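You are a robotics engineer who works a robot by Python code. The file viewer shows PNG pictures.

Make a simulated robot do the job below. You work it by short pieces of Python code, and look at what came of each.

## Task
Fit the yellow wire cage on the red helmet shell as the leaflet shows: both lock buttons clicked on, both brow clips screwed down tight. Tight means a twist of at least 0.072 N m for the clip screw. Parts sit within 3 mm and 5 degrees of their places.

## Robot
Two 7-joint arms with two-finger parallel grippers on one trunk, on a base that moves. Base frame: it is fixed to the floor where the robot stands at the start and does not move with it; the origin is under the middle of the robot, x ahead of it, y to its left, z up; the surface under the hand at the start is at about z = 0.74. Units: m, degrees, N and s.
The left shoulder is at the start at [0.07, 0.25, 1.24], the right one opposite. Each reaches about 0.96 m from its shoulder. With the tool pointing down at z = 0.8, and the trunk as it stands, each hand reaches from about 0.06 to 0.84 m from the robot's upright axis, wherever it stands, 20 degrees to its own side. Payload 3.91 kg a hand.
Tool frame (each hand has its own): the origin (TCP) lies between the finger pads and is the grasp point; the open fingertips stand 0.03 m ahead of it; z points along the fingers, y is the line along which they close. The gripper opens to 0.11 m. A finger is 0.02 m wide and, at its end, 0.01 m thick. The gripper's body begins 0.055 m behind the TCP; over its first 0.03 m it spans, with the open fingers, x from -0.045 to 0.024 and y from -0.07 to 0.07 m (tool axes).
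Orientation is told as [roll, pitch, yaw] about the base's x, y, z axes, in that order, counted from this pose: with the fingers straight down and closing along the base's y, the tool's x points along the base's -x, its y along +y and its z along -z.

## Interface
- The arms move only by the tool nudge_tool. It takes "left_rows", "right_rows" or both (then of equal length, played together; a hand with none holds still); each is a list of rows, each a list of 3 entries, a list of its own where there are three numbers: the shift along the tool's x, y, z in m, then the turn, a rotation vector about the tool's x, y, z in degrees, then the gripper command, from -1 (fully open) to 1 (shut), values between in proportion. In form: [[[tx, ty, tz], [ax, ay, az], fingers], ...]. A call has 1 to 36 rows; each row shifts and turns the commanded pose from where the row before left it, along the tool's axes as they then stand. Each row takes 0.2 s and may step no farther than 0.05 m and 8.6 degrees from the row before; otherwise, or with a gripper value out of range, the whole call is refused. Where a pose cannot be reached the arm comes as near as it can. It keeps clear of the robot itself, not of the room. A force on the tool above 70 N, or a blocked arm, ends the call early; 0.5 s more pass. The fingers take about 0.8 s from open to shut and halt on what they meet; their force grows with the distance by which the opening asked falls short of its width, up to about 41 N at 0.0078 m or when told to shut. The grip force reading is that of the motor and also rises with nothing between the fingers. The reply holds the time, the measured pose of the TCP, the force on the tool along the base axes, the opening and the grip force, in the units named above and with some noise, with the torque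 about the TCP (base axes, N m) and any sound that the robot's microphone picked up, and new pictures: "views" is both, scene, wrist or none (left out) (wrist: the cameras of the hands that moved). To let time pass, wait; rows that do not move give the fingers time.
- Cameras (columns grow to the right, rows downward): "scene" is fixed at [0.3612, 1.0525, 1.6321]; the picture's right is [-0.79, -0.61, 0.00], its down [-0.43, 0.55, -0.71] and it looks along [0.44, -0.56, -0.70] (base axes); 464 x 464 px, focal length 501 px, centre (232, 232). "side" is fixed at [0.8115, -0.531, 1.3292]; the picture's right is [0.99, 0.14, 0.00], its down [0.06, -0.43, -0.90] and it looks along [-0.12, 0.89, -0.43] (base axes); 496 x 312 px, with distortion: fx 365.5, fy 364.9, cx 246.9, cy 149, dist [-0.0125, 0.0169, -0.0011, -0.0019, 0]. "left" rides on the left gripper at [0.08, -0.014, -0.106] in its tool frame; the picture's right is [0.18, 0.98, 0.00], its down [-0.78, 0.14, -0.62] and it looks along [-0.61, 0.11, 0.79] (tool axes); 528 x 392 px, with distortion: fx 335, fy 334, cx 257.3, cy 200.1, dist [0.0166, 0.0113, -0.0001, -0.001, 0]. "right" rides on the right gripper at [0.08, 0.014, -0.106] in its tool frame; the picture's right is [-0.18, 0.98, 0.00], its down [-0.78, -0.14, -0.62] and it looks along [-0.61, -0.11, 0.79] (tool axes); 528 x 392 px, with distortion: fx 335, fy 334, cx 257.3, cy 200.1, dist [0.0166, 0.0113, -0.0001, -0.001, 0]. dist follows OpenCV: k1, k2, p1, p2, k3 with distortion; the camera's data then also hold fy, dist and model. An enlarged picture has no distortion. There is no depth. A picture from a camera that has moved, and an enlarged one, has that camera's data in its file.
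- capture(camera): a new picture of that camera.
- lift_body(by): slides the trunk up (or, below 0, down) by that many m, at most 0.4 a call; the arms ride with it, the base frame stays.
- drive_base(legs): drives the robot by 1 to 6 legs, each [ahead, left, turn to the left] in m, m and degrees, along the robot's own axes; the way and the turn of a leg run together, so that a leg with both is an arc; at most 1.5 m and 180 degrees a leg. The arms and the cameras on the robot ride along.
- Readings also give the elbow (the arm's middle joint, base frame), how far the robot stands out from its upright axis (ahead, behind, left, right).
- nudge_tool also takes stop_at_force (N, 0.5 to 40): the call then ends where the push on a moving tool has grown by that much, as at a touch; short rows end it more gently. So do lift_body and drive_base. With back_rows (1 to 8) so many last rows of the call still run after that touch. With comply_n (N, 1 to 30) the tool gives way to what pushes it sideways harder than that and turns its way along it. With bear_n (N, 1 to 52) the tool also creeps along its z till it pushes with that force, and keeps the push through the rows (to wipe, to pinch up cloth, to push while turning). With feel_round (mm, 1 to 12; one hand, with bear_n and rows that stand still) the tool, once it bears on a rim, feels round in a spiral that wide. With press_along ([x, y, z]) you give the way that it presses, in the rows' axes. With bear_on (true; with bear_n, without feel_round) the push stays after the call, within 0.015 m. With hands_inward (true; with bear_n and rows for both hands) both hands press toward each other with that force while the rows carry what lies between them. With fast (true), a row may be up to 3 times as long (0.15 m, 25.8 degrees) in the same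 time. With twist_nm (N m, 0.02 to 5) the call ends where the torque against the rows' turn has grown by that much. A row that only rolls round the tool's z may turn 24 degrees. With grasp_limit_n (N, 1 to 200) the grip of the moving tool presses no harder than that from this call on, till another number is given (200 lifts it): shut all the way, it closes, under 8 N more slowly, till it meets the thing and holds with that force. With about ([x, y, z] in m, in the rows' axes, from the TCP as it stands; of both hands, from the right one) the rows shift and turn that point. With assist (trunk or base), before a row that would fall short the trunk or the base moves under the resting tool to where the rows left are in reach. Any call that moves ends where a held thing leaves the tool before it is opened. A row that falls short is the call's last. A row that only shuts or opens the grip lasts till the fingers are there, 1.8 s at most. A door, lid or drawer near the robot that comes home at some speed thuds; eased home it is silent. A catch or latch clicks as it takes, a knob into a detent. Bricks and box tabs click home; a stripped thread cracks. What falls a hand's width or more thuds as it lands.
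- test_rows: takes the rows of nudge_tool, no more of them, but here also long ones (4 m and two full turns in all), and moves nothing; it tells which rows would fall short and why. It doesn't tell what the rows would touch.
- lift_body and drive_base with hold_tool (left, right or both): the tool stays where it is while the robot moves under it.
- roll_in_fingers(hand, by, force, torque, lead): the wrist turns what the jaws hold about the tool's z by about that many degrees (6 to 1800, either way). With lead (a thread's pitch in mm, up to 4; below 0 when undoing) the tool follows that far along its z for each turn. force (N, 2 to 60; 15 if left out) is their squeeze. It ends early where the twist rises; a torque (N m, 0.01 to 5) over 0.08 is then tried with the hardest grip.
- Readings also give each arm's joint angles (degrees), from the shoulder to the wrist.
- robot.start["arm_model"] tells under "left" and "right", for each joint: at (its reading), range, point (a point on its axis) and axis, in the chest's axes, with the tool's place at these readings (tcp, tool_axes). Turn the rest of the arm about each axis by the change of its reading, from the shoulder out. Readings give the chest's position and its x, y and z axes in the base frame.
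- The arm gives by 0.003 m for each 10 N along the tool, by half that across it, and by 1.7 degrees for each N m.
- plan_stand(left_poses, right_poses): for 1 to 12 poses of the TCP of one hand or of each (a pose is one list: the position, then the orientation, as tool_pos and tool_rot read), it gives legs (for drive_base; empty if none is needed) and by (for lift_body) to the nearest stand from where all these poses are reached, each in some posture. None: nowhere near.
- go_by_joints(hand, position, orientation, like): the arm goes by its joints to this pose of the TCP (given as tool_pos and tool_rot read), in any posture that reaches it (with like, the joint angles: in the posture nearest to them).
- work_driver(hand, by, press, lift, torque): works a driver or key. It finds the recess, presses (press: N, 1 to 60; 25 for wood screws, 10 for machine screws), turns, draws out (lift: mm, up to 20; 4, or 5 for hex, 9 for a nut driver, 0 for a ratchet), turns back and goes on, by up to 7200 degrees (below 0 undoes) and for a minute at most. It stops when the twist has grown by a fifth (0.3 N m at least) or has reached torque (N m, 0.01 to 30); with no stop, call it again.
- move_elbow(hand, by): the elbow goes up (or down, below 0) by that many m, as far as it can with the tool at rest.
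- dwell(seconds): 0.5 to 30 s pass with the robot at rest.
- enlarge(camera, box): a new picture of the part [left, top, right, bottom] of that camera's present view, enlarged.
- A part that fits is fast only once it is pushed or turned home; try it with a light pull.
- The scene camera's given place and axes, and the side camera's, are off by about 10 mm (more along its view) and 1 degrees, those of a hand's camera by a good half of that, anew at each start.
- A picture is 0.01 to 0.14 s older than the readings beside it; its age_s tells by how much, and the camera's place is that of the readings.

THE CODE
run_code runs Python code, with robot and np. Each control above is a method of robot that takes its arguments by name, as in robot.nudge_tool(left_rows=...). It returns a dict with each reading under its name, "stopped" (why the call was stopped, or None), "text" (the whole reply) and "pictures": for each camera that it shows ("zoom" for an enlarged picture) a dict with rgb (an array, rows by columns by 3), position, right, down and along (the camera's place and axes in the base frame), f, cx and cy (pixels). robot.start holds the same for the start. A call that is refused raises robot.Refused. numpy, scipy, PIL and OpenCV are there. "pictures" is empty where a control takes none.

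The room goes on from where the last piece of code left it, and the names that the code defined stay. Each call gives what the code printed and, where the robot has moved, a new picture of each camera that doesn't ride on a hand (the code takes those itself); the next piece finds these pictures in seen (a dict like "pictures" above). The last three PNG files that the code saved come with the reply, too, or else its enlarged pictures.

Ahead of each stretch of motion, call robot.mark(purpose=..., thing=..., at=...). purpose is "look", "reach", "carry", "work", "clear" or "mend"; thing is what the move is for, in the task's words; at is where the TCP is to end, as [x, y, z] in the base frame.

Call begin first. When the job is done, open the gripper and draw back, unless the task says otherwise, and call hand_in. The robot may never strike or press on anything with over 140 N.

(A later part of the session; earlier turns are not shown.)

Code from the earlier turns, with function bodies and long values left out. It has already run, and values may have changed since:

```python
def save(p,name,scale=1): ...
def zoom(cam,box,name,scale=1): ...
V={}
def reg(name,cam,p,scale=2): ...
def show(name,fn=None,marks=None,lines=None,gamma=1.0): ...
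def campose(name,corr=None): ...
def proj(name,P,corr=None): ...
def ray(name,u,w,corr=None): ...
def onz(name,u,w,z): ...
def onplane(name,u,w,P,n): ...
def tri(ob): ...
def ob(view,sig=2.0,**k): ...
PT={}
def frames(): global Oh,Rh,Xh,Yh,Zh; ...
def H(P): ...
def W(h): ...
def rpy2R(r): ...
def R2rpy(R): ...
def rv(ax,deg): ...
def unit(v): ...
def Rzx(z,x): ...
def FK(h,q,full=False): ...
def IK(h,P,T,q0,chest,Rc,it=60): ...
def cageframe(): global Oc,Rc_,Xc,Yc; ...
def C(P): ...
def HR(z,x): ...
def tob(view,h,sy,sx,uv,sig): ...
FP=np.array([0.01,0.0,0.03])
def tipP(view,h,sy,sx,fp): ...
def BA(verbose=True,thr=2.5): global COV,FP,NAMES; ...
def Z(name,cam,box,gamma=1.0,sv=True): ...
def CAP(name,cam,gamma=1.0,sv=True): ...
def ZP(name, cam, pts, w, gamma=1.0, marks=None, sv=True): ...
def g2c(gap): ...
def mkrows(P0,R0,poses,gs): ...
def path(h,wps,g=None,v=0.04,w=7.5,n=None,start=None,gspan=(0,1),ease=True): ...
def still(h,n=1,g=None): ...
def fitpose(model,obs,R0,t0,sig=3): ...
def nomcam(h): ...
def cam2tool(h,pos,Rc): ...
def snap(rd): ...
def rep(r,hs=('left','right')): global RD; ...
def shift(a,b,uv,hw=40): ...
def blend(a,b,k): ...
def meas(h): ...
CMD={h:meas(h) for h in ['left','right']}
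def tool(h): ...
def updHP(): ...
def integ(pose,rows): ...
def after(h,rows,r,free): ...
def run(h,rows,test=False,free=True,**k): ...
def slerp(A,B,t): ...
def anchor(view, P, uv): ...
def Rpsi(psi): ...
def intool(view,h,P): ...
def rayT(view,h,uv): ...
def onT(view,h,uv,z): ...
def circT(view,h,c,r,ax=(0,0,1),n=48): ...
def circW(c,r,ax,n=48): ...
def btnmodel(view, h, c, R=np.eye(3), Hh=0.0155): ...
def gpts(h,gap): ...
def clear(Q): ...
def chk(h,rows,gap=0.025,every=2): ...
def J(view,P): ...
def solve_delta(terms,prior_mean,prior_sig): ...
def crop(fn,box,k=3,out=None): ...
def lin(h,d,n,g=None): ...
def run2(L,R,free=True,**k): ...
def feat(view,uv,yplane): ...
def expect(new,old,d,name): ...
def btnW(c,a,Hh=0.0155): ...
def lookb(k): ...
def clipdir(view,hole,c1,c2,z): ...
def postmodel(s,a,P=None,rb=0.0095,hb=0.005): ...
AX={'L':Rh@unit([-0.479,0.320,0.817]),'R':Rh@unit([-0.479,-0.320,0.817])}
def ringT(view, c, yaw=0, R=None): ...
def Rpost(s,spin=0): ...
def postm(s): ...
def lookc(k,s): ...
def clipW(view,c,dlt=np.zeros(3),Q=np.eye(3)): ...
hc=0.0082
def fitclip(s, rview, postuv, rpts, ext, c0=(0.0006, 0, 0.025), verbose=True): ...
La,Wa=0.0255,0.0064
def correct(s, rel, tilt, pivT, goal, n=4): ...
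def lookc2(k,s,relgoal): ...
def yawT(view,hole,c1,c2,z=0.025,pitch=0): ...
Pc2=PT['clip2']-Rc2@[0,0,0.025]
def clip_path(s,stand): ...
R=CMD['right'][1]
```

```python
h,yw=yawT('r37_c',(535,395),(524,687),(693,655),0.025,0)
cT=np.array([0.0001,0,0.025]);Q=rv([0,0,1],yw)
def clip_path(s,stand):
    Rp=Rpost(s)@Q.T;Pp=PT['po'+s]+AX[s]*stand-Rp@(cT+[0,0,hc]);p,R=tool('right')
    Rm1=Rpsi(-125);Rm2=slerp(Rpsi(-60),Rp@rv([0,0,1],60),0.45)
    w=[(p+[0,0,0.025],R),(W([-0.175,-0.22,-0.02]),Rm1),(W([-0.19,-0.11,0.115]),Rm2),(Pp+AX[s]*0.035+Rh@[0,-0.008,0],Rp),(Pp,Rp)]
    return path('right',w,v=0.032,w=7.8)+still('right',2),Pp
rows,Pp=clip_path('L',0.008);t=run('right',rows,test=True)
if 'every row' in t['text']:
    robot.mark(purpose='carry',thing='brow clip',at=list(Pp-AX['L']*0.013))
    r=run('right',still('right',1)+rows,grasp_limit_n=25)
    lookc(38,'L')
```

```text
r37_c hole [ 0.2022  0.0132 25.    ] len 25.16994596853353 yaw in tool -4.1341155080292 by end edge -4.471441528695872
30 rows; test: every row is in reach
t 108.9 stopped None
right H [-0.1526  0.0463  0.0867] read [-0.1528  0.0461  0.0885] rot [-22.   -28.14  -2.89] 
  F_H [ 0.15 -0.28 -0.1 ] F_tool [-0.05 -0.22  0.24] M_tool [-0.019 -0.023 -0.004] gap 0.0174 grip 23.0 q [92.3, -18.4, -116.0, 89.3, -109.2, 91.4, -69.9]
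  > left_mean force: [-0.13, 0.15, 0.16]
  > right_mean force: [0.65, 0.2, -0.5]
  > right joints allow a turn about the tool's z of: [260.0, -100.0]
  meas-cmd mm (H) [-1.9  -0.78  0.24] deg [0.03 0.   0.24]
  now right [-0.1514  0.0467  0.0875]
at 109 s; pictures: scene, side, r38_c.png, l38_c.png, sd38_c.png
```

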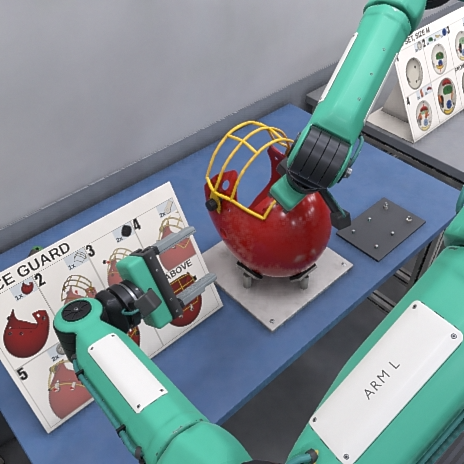

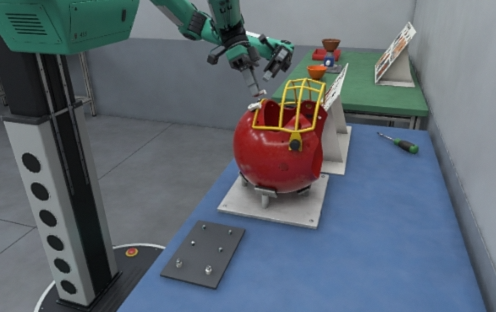

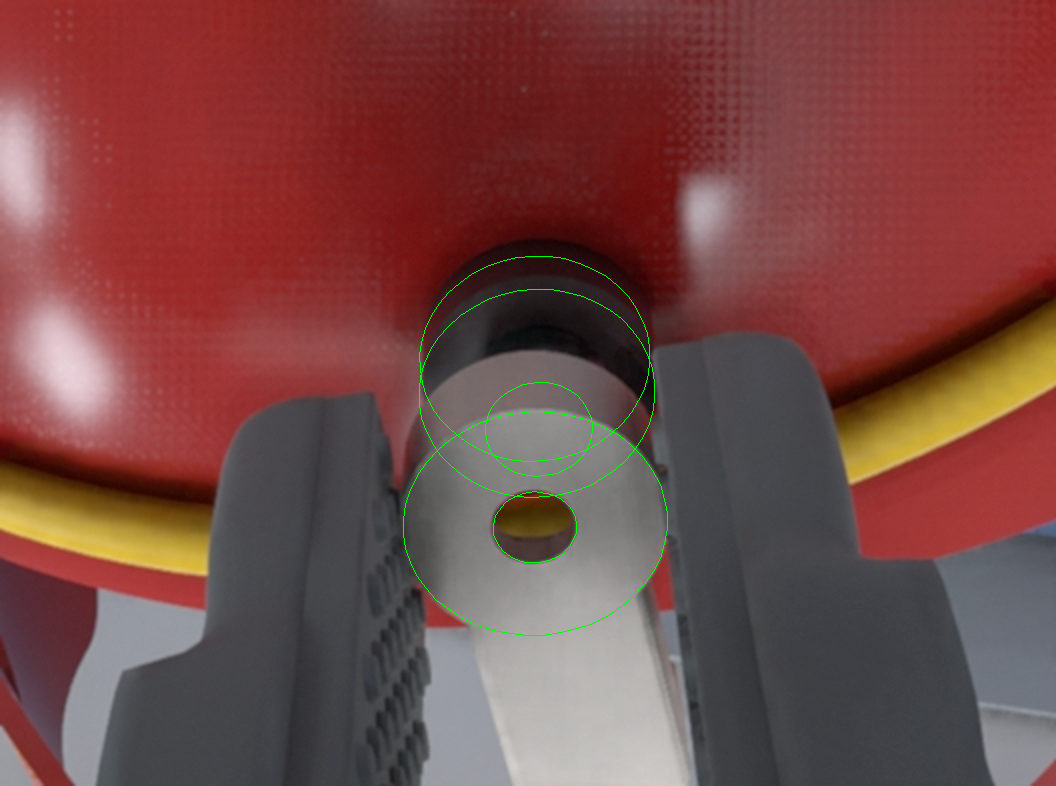

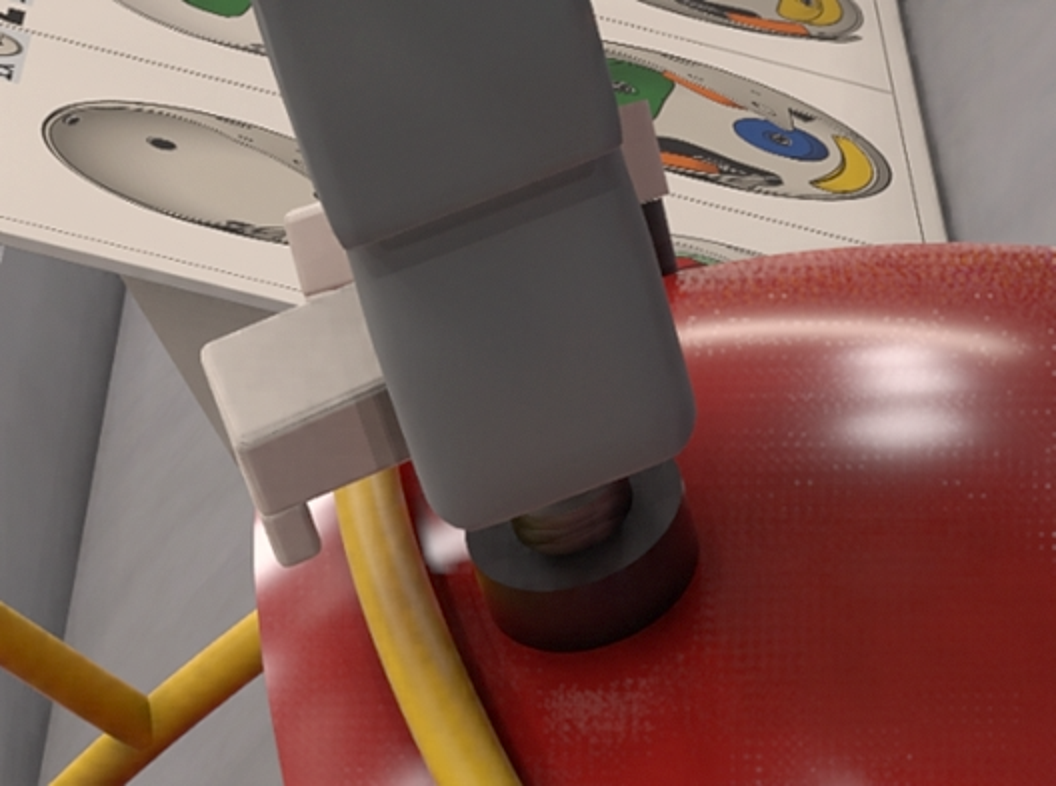

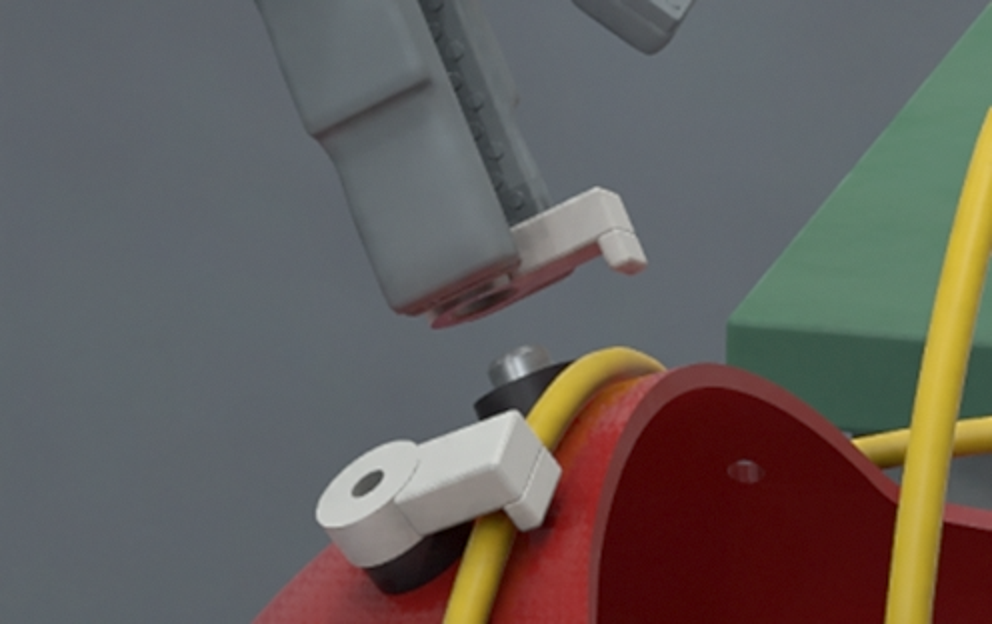

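```python
anchor('l38_c',PT['poL']-AX['L']*0.005,(575,512));anchor('sd38_c',PT['poL']-AX['L']*0.001,(518,358))
bp=proj('r38_c',PT['poL']-AX['L']*0.005)+[3,-13]
dl,cT2,Q2,rel=fitclip('L','r38_c',(bp[0],bp[1],0.005),
 [('r38_c',[0,0,0],(535,526),2),('r37_c',[-La,-Wa,0],(524,687),4),('r37_c',[-La,Wa,0],(693,655),4)],
 [('l38_c',[-La,-Wa,0],(198,350),4),('l38_c',[-La,Wa,0],(237,448),4),('l38_c',[-La,Wa,0.0066],(262,518),4),
  ('sd38_c',[0,0,hc],(475,301),2),('sd38_c',('back',hc),(431,327),2),('sd38_c',[-La,-Wa,0],(599,185),3)],c0=cT)
show('l38_c','a.png',gamma=0.8,lines=clipW('l38_c',cT2,dl,Q2)+postm('L'))
show('sd38_c','b.png',gamma=0.8,lines=clipW('sd38_c',cT2,dl,Q2)+postm('L'));crop('b.png',(380,150,700,470))
```

```text
l38_c anchored by mm [ 0.51  0.27 -0.45]
sd38_c anchored by mm [ 0.31 -0.15 -0.71]
res [ 0.1  0.6 -0.2 -1.  -0.   0.  -0.2  0.4 -0.1  0.1 -0.4  0.5  0.1 -0.   2.7  0.4 -2.3 -1.6  0.2 -1.1]
dl [ 0.2242 -0.1095  0.9341] c [ 0.7691  0.0566 24.4122] rot [-0.1328  0.4918 -3.9171] 
ring bottom rel post [ 2.0642 -0.5847 -9.3025] tilt [-0.3355  0.3804  0.0403]
at 109 s; pictures: a.png, b.png
```

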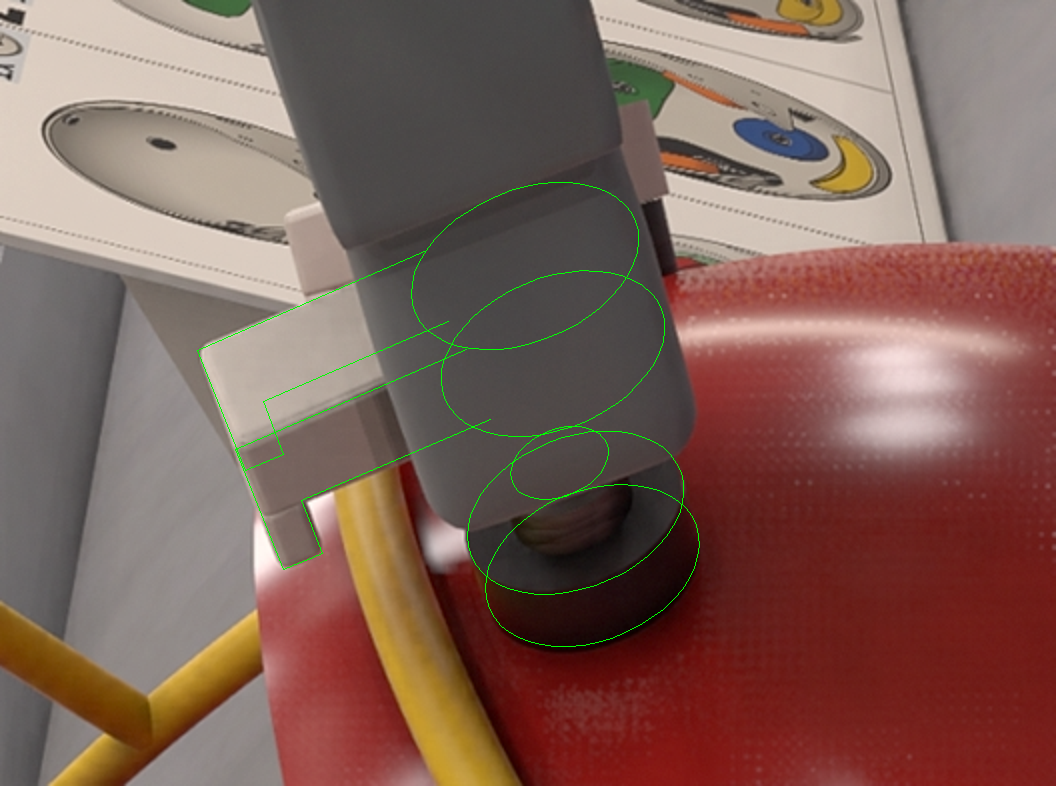

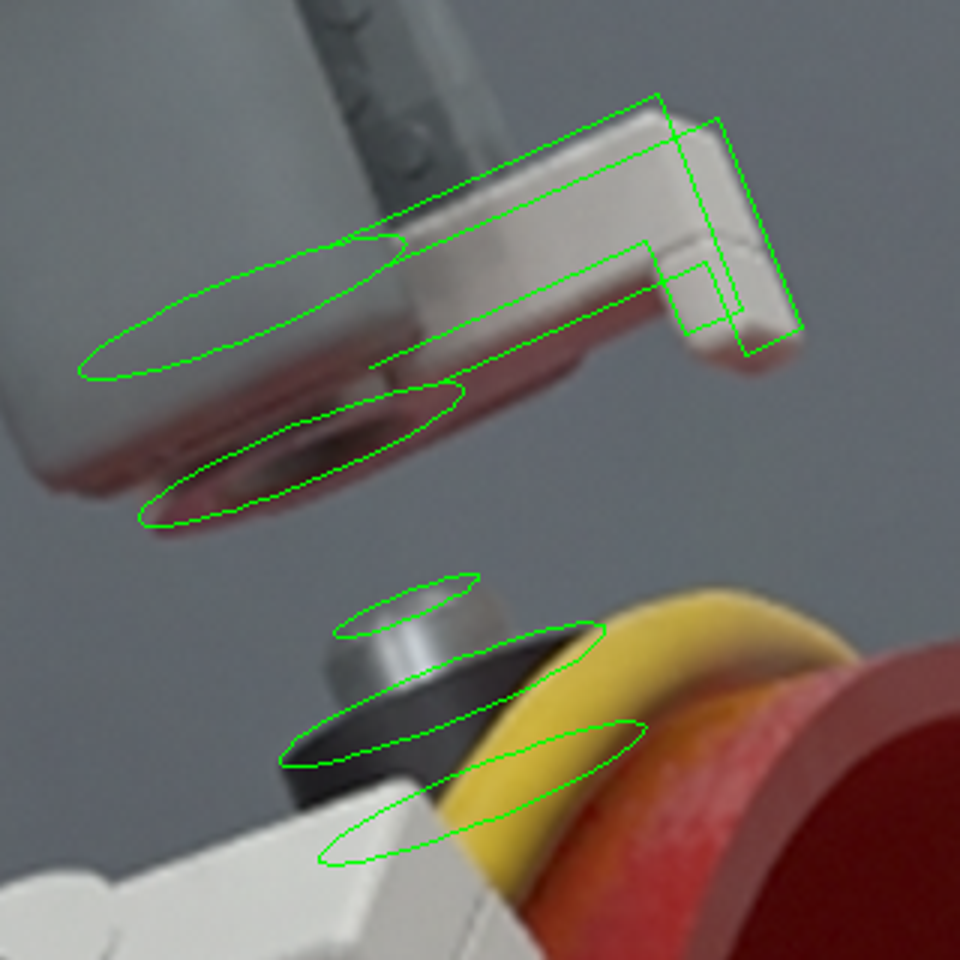

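```python
Rp=Rpost('L');cT=cT2;Q=Q2;pivT=cT+Q@[0,0,hc]
rel=np.array([0.0018,-0.00055,-0.0089])
rows=correct('L',rel,np.array([-0.2,0.3,0.0]),pivT,[0.0001,0.0001,-0.002],n=3)
rows+=lin('right',Rp@[0,0,0.0082],8)+still('right',2)
r=run('right',rows,free=False,stop_at_force=4)
print('F in post axes',Rp.T@np.array(r['right_force']))
Z('r39_c','right',[190,110,350,229],gamma=0.7)
ZP('sd39_c','side',[PT['poL']],40,gamma=0.8);ZP('l39_c','left',[PT['poL']],80,gamma=0.7)
```

```text
t 111.7 stopped None
right H [-0.1443  0.0429  0.0753] read [-0.1443  0.0442  0.0749] rot [-22.33 -28.45  -2.82] 
  F_H [-0.62  2.94  2.9 ] F_tool [-1.16  1.75 -3.6 ] M_tool [-0.05  -0.019  0.025] gap 0.0174 grip 23.1 q [91.5, -18.3, -117.4, 88.2, -110.1, 90.5, -70.4]
  > left_mean force: [0.0, 0.14, -0.01]
  > right_mean force: [-0.47, 1.54, 2.64]
  > right joints allow a turn about the tool's z of: [260.0, -100.0]
  now right [-0.1443  0.0436  0.0751]
F in post axes [-1.2591  1.6762 -3.609 ]
at 112 s; pictures: scene, side, r39_c.png, sd39_c.png, l39_c.png
```

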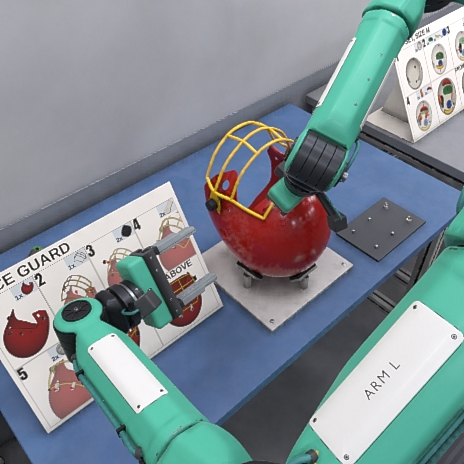

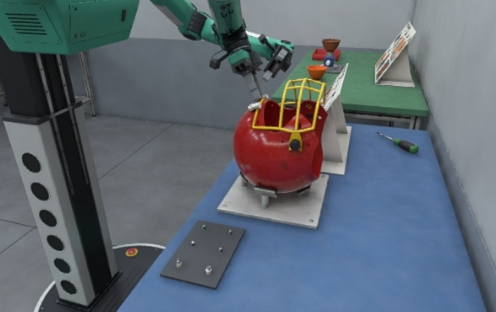

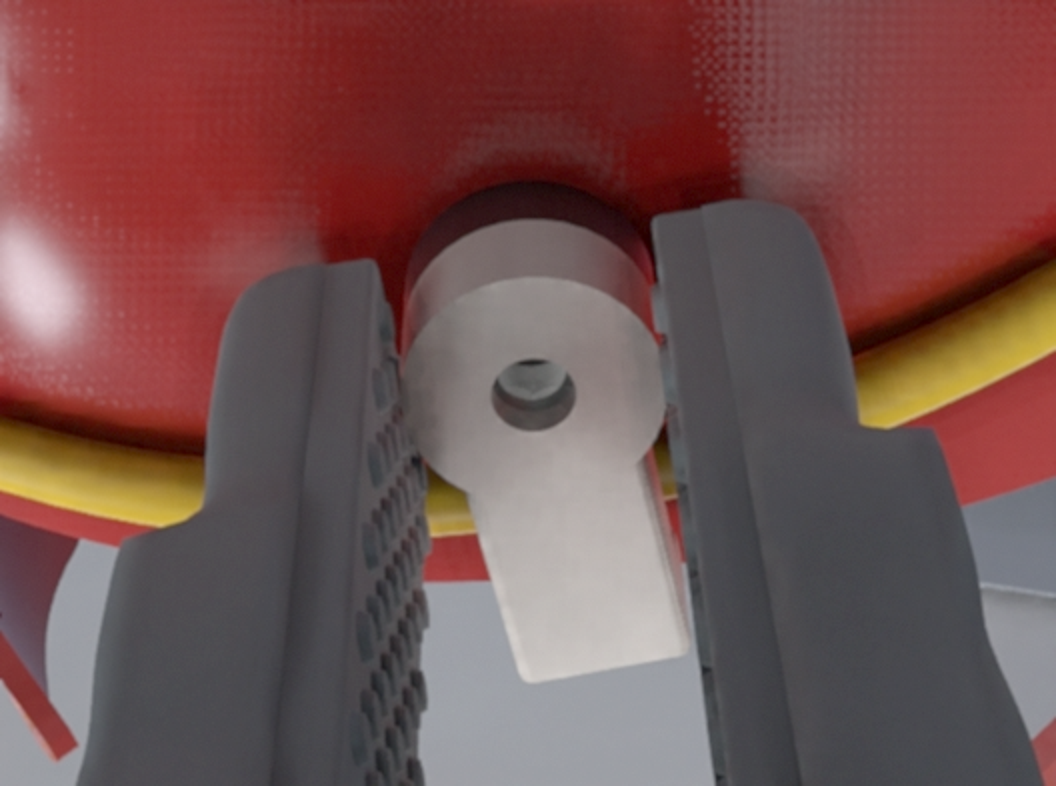

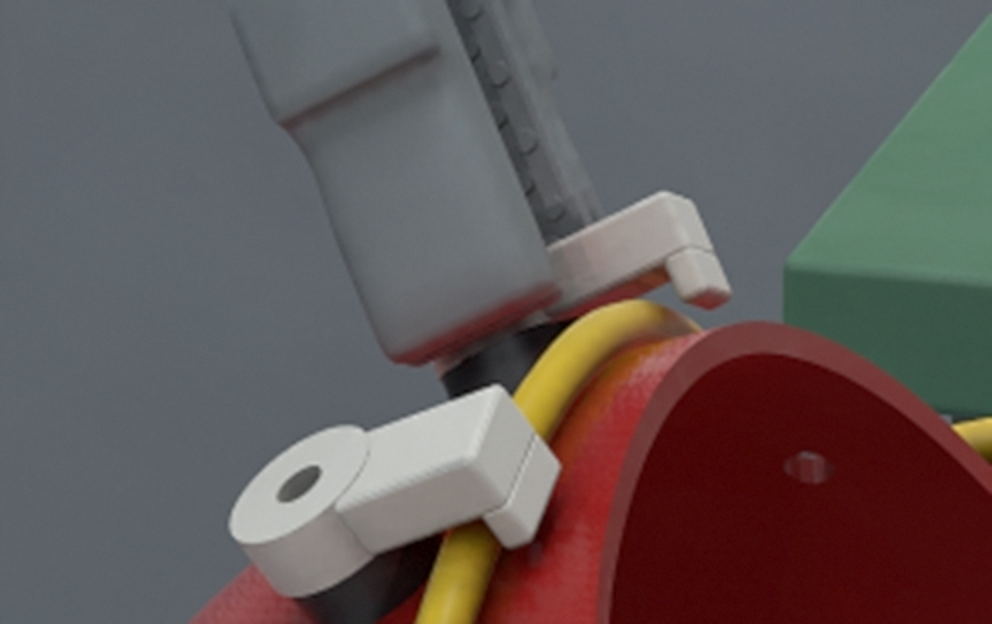

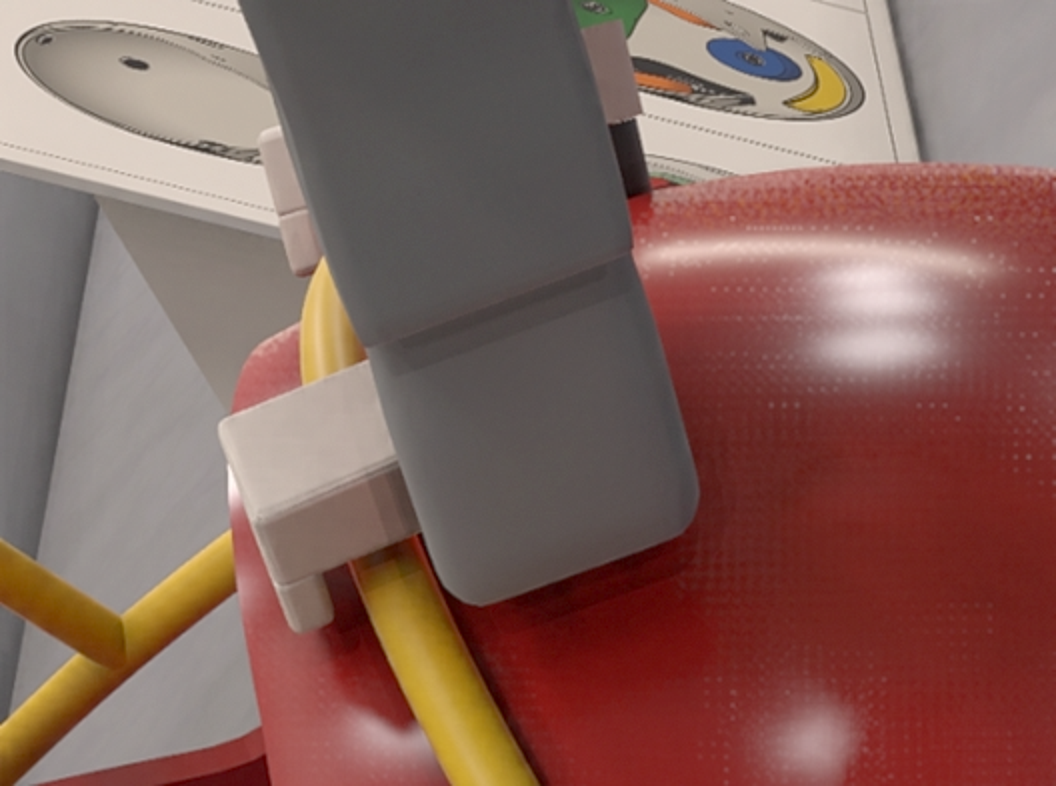

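```python
r=run('right',lin('right',Rp@[0.0005,0.0004,-0.0009],2)+still('right',3),free=False,grasp_limit_n=2)
print('F in post axes',Rp.T@np.array(r['right_mean force']))
Z('r40_c','right',[190,110,350,229],gamma=0.7)
```

```text
t 112.8 stopped None
right H [-0.1442  0.043   0.0751] read [-0.1443  0.0442  0.0748] rot [-22.42 -28.32  -2.78] 
  F_H [-0.17  0.38 -0.4 ] F_tool [0.29 0.48 0.12] M_tool [-0.004  0.006 -0.012] gap 0.018 grip 3.6 q [91.5, -18.4, -117.4, 88.1, -109.9, 90.5, -70.5]
  > left_mean force: [0.11, 0.09, 0.12]
  > right_mean force: [0.36, 0.13, 0.38]
  > right joints allow a turn about the tool's z of: [260.0, -100.0]
  now right [-0.1443  0.0436  0.075 ]
F in post axes [-0.494   0.0393 -0.2128]
at 113 s; pictures: scene, side, r40_c.png
```

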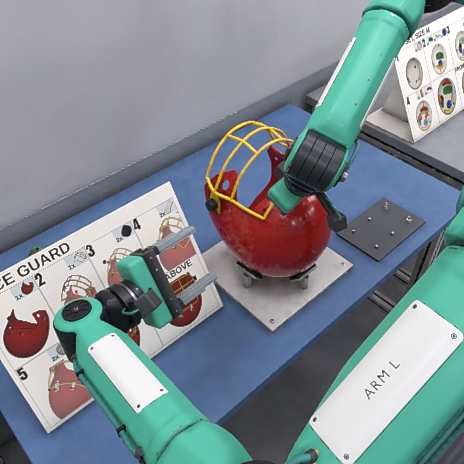

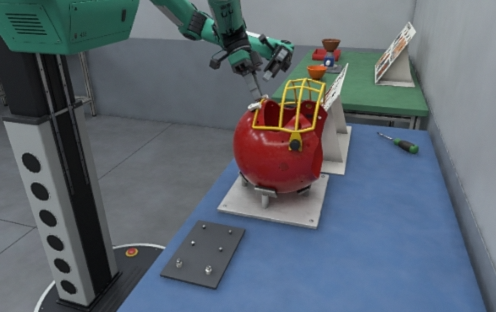

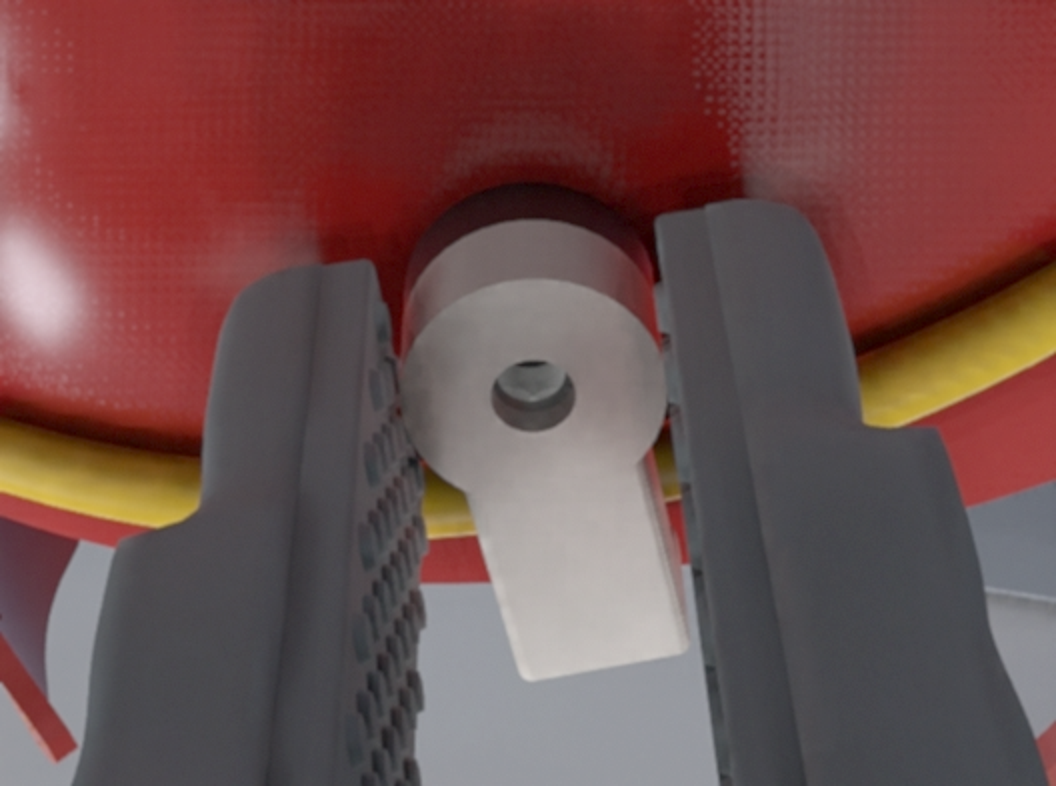

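```python
robot.mark(purpose='clear',thing='brow clip',at=list(tool('right')[0]+AX['L']*0.04))
r=run('right',lin('right',Rp@[0.0006,0.0001,0.0002],1)+still('right',2)+still('right',3,g2c(0.024)),free=False)
Z('r41_c','right',[190,110,350,229],gamma=0.7);ZP('sd41_c','side',[PT['poL']],40,gamma=0.8)
```

```text
t 114.3 stopped None
right H [-0.1436  0.0444  0.0752] read [-0.1452  0.044   0.0763] rot [-22.53 -28.27  -2.72] 
  F_H [-0.05 -0.31 -0.5 ] F_tool [ 0.31 -0.13  0.49] M_tool [ 0.008 -0.021  0.004] gap 0.0237 grip 0.0 q [91.5, -18.5, -117.4, 88.1, -109.9, 90.6, -70.5]
  > left_mean force: [0.2, 0.04, -0.16]
  > right_mean force: [0.01, 0.03, -0.01]
  > right joints allow a turn about the tool's z of: [260.0, -100.0]
  now right [-0.1444  0.0442  0.0758]
at 114 s; pictures: scene, side, r41_c.png, sd41_c.png
```

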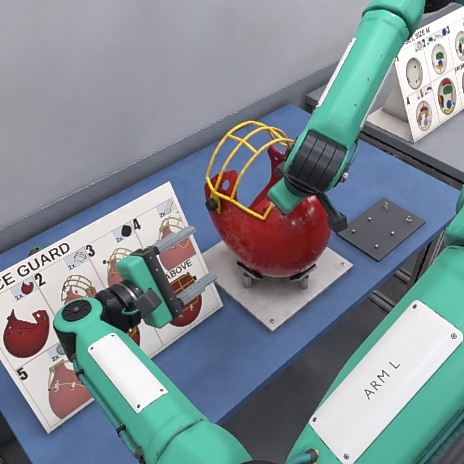

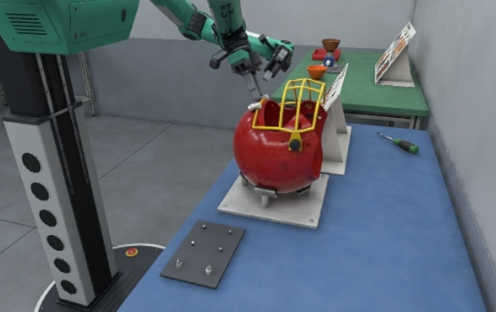

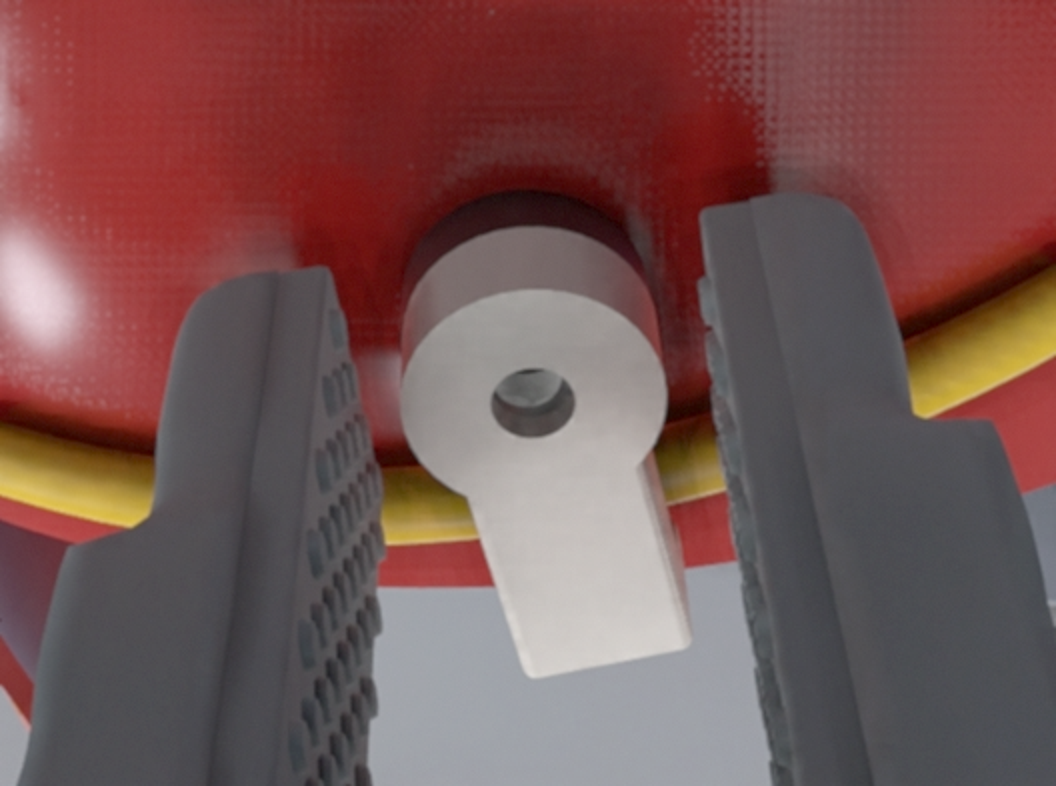

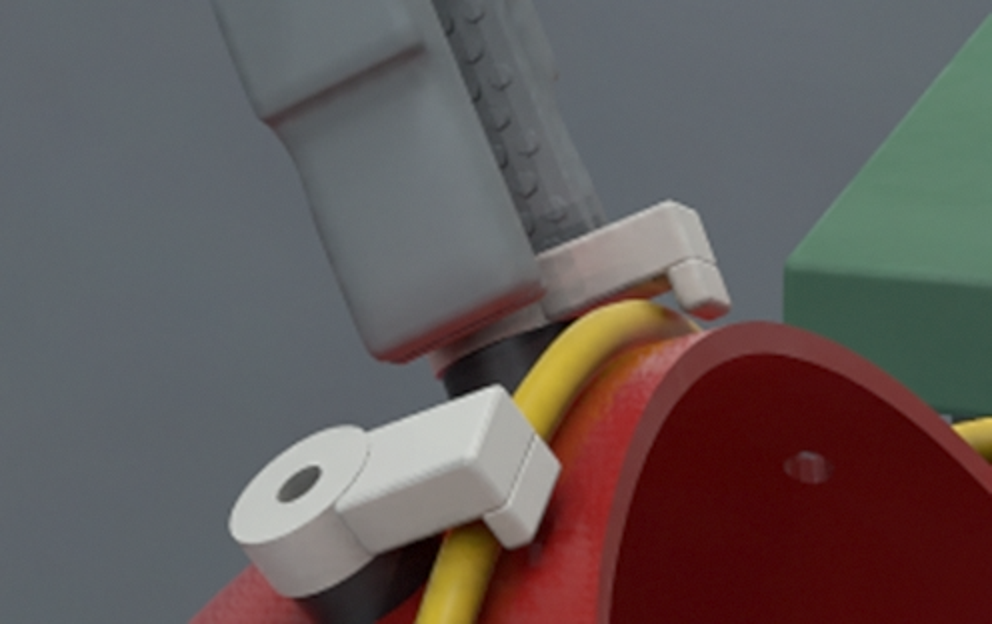

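```python
ZP('s50','scene',[PT['scrA'],PT['scrB']],70,marks={'A':PT['scrA'],'B':PT['scrB']})
ZP('d50','side',[PT['scrA'],PT['scrB']],90,marks={'A':PT['scrA'],'B':PT['scrB']})
CAP('s50f','scene')
print(H(PT['scrA']),H(PT['scrB']),PT['scrA'],PT['scrB'],H(PT['pg1']),H(PT['pg2']))
print(robot.roll_in_fingers.__doc__)
```

```text
[-0.2013 -0.3555 -0.1957] [-0.1311 -0.3555 -0.1956] [0.5841 0.0494 0.7632] [0.6532 0.0371 0.7633] [-0.2014 -0.2858 -0.2028] [-0.2015 -0.2207 -0.2028]
None
at 114 s; pictures: s50.png, d50.png, s50f.png
```

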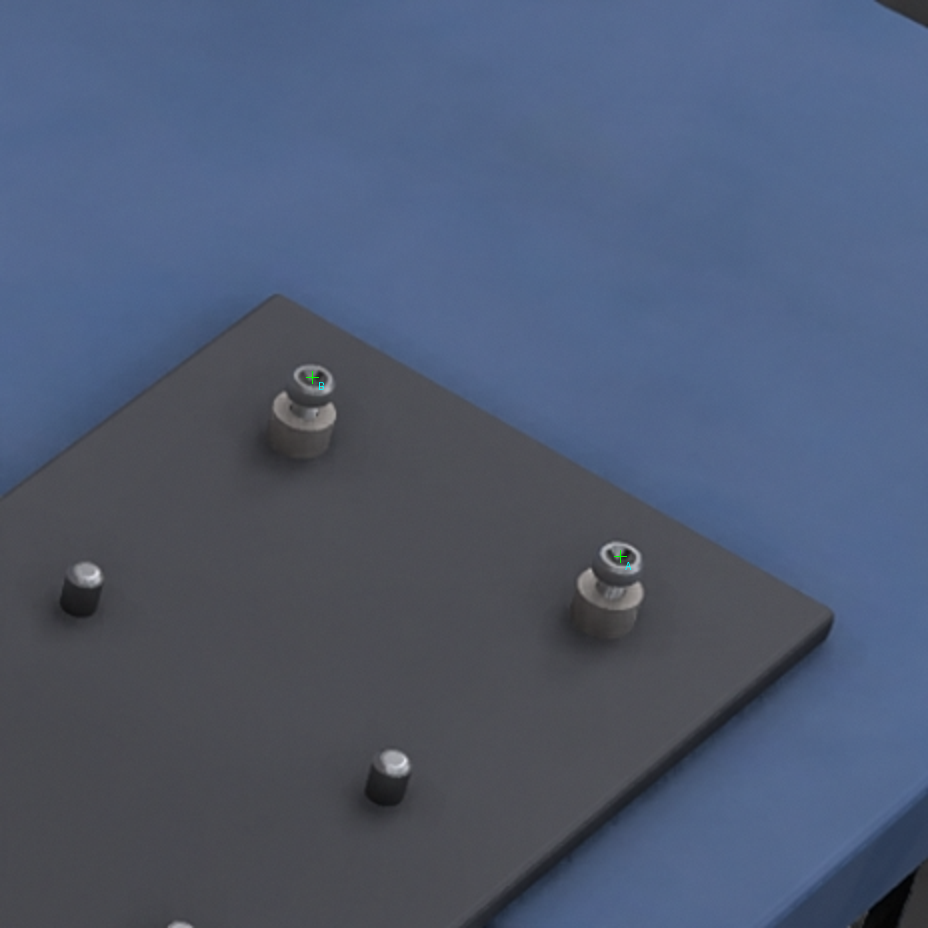

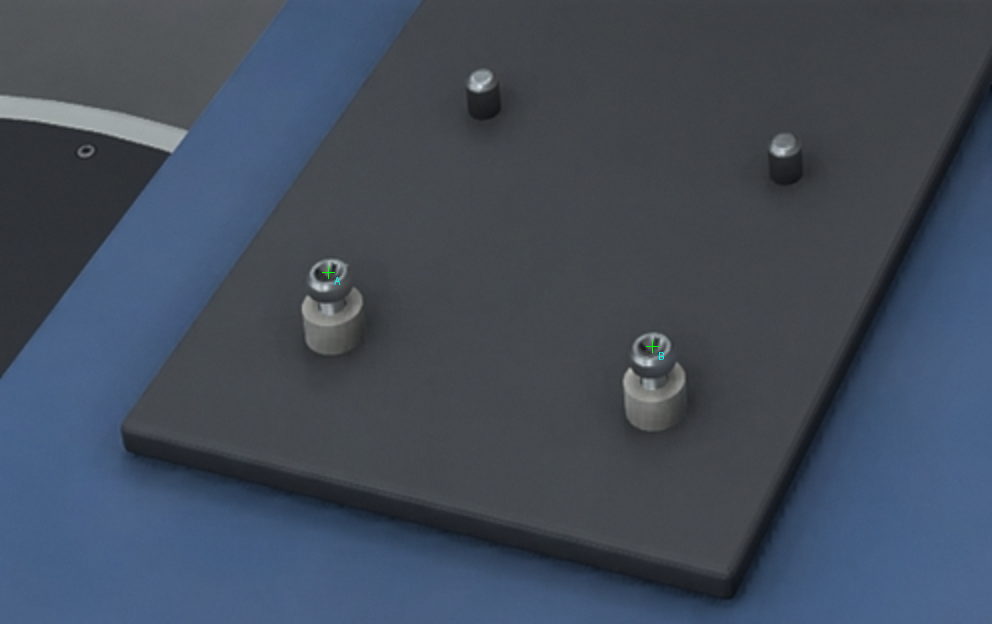

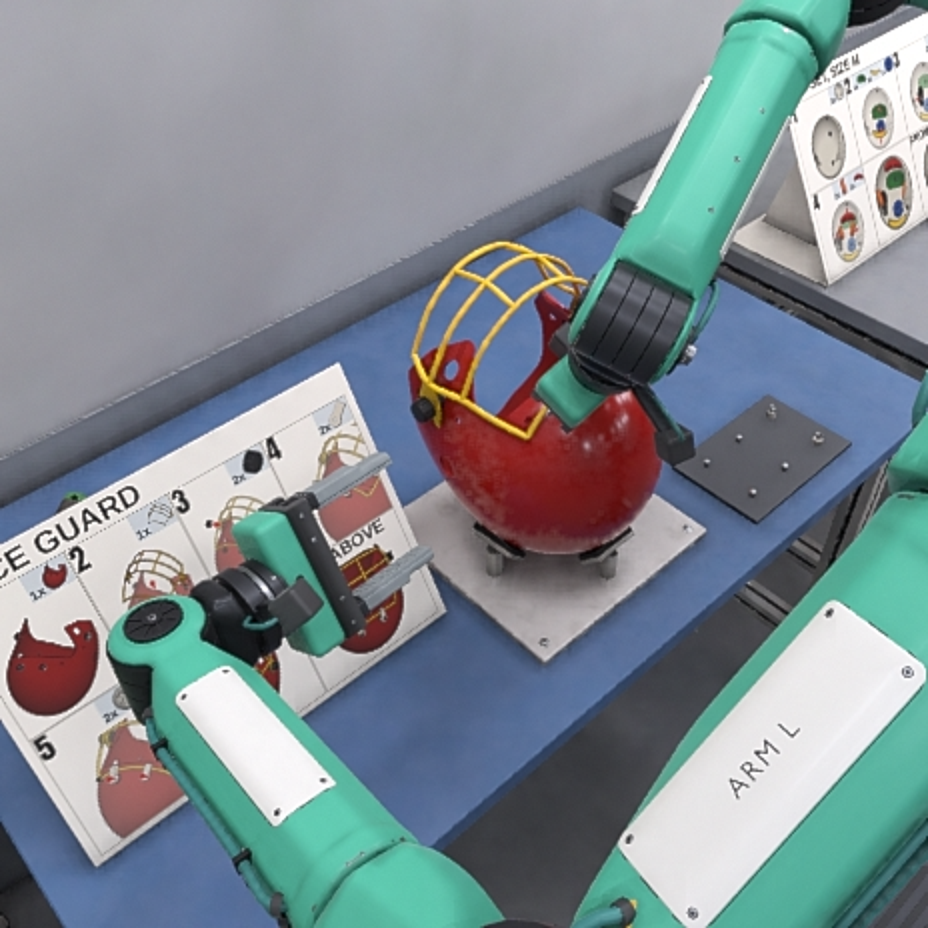

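```python
ZP('d50b','side',[PT['scrB']-np.array([0,0,0.008])],28)
ZP('d50a','side',[PT['scrA']-np.array([0,0,0.008])],28)
ZP('s50b','scene',[PT['scrB']-np.array([0,0,0.008])],20)
print(V['d50b']['f'],V['d50b']['s'],np.linalg.norm(V['d50b']['pos']-PT['scrB']),V['d50b'].keys())
d=PT['scrB']-V['d50b']['pos'];print(np.degrees(np.arcsin(-d[2]/np.linalg.norm(d))))
```

```text
5501.1 2 0.8173400238916712 dict_keys(['cam', 'pos', 'R', 'f', 'fy', 'cx', 'cy', 'dist', 's', 'rgb', 'hands'])
43.81953125395372
at 114 s; pictures: d50b.png, d50a.png, s50b.png
```

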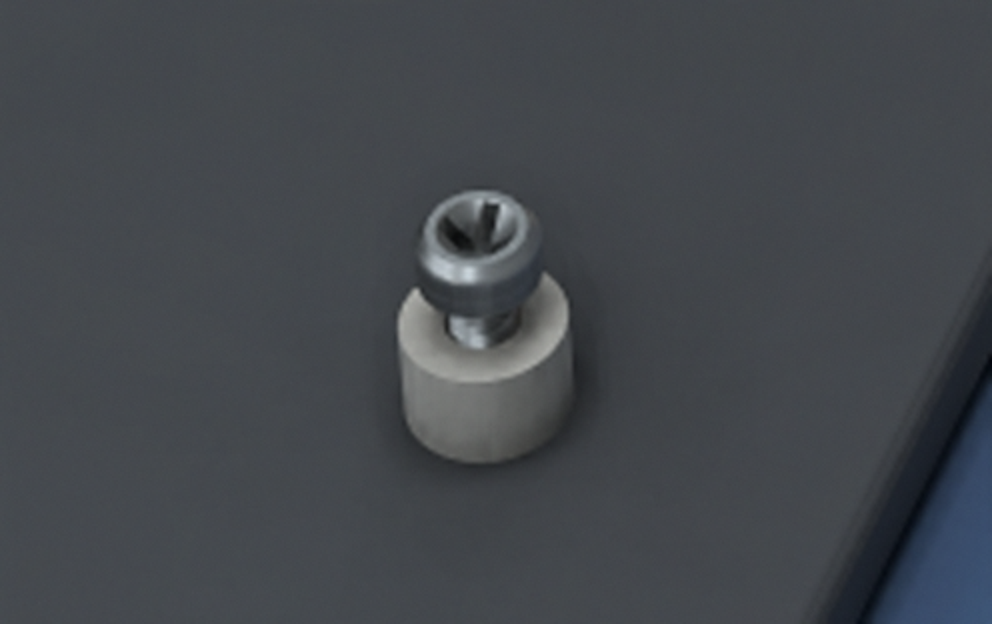

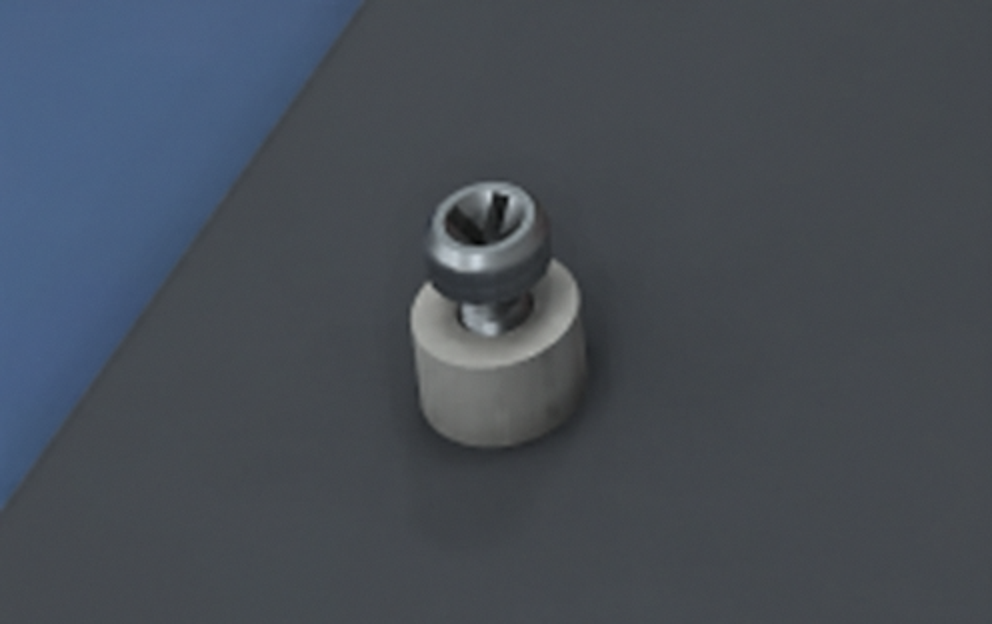

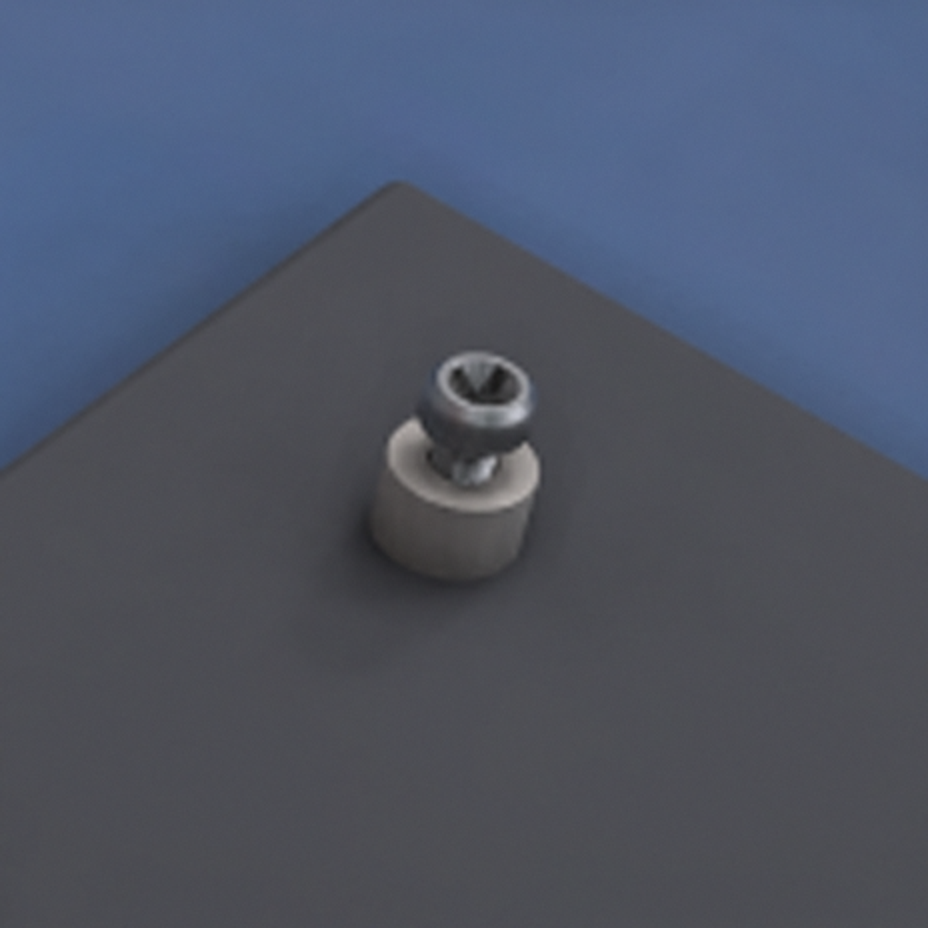

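```python
print([ (j.get('range')) for j in robot.start['arm_model']['right']['joints']] if 'joints' in robot.start['arm_model']['right'] else robot.start['arm_model']['right'])
p,R=tool('right')
up=np.array([0,0,1.])
wps=[(p+AX['L']*0.03,R),(W([-0.19,-0.11,0.115]),slerp(R,Rpsi(0),0.5)),(W([-0.16,-0.26,-0.01]),Rpsi(0)),(PT['scrB']+up*0.085,Rpsi(0)),(PT['scrB']+up*0.037,Rpsi(0))]
rows=path('right',wps,g=g2c(0.018),gspan=(0.3,0.7))+still('right',2,g2c(0.018))
chk('right',rows,0.024)
run('right',rows,test=True)
for s in 'LR':
    for sp in range(-180,180,30):
        Rr=Rpost(s,sp);P=PT['po'+s]+AX[s]*(0.0032+0.001+0.03)
        Q=(P+gpts('right',0.018)@Rr.T-Oh)@Rh
        print(s,sp,clear(Q).round(3))
```

```text
{'at': [85.51, 25.76, -63.15, 98.11, -90.86, 115.13, -108.86], 'range': [[-66.0, 170.0], [-23.0, 147.0], [-147.0, 147.0], [2.0, 144.0], [-164.0, 164.0], [-115.0, 115.0], [-172.0, 172.0]], 'point': [[0.065, -0.1756, 0.0004], [0.065, -0.2512, 0.0004], [0.1728, -0.3033, -0.0077], [0.4327, -0.4089, -0.0182], [0.4859, -0.3139, 0.0323], [0.5587, -0.0984, 0.1399], [0.5591, -0.0983, 0.0849]], 'axis': [[0.0, -1.0, -0.001], [-0.0744, 0.001, -0.9972], [0.8982, -0.4345, -0.0674], [-0.1293, -0.4076, 0.904], [0.2894, 0.8564, 0.4276], [-0.9464, 0.323, -0.0064], [0.0071, 0.001, -1.0]], 'slides': [False, False, False, False, False, False, False], 'tcp': [0.5601, -0.0982, -0.0501], 'tool_axes': [[-1.0, -0.0002, -0.0071], [-0.0002, 1.0, 0.001], [0.0071, 0.001, -1.0]]}
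0 [-0.151  0.05   0.089] hand: shell,cage,leaf,table [0.022 0.042 0.207 0.266] forearm [0.194 0.193 0.326 0.407] q [  91.  -19. -115.   87. -110.   93.  -72.]
2 [-0.175  0.031  0.108] hand: shell,cage,leaf,table [0.043 0.076 0.243 0.285] forearm [0.215 0.214 0.356 0.435] q [  92.  -14. -112.   95. -108.   93.  -69.]
4 [-0.191 -0.055  0.114] hand: shell,cage,leaf,table [0.057 0.089 0.308 0.292] forearm [0.217 0.221 0.393 0.453] q [  95.   -1. -112.  111. -106.   87.  -67.]
6 [-0.187 -0.128  0.112] hand: shell,cage,leaf,table [0.09  0.086 0.345 0.292] forearm [0.228 0.215 0.422 0.459] q [  95.   13. -113.  119. -106.   81.  -72.]
8 [-0.176 -0.185  0.072] hand: shell,cage,leaf,table [0.11  0.097 0.363 0.253] forearm [0.217 0.201 0.43  0.424] q [  89.   25. -113.  120. -110.   76.  -81.]
10 [-0.165 -0.238  0.012] hand: shell,cage,leaf,table [0.114 0.098 0.384 0.195] forearm [0.21  0.186 0.442 0.366] q [  79.   35. -111.  116. -113.   71.  -94.]
12 [-0.15  -0.296 -0.038] hand: shell,cage,leaf,table [0.15  0.141 0.42  0.146] forearm [0.23  0.198 0.471 0.316] q [  71.   43. -107.  110. -115.   68. -106.]
14 [-0.133 -0.35  -0.089] hand: shell,cage,leaf,table [0.199 0.188 0.459 0.095] forearm [0.259 0.222 0.503 0.265] q [  64.   47. -103.  102. -117.   64. -116.]
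16 [-0.131 -0.356 -0.145] hand: shell,cage,leaf,table [0.205 0.2   0.458 0.039] forearm [0.249 0.218 0.499 0.209] q [  56.   44. -100.   95. -120.   61. -119.]
18 [-0.131 -0.356 -0.159] hand: shell,cage,leaf,table [0.206 0.203 0.457 0.025] forearm [0.246 0.218 0.496 0.195] q [  53.   44.  -98.   93. -122.   61. -120.]
19 [-0.131 -0.356 -0.159] hand: shell,cage,leaf,table [0.206 0.203 0.457 0.025] forearm [0.246 0.218 0.496 0.195] q [  53.   44.  -97.   93. -122.   61. -120.]
20 rows; test: every row is in reach
L -180 [0.013 0.04  0.207 0.26 ]
L -150 [0.013 0.04  0.207 0.264]
L -120 [0.013 0.041 0.206 0.262]
L -90 [0.013 0.048 0.208 0.259]
L -60 [0.013 0.047 0.214 0.259]
L -30 [0.013 0.04  0.211 0.259]
L 0 [0.013 0.04  0.207 0.26 ]
L 30 [0.013 0.04  0.207 0.264]
L 60 [0.013 0.041 0.206 0.262]
L 90 [0.013 0.048 0.208 0.259]
L 120 [0.013 0.047 0.214 0.259]
L 150 [0.013 0.04  0.211 0.259]
R -180 [0.013 0.04  0.259 0.26 ]
R -150 [0.013 0.04  0.26  0.259]
R -120 [0.013 0.047 0.259 0.26 ]
R -90 [0.013 0.048 0.262 0.259]
R -60 [0.013 0.041 0.265 0.262]
R -30 [0.013 0.04  0.261 0.264]
R 0 [0.013 0.04  0.259 0.26 ]
R 30 [0.013 0.04  0.26  0.259]
R 60 [0.013 0.047 0.259 0.26 ]
R 90 [0.013 0.048 0.262 0.259]
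R 120 [0.013 0.041 0.265 0.262]
R 150 [0.013 0.04  0.261 0.264]
at 114 s; pictures: scene, side
```

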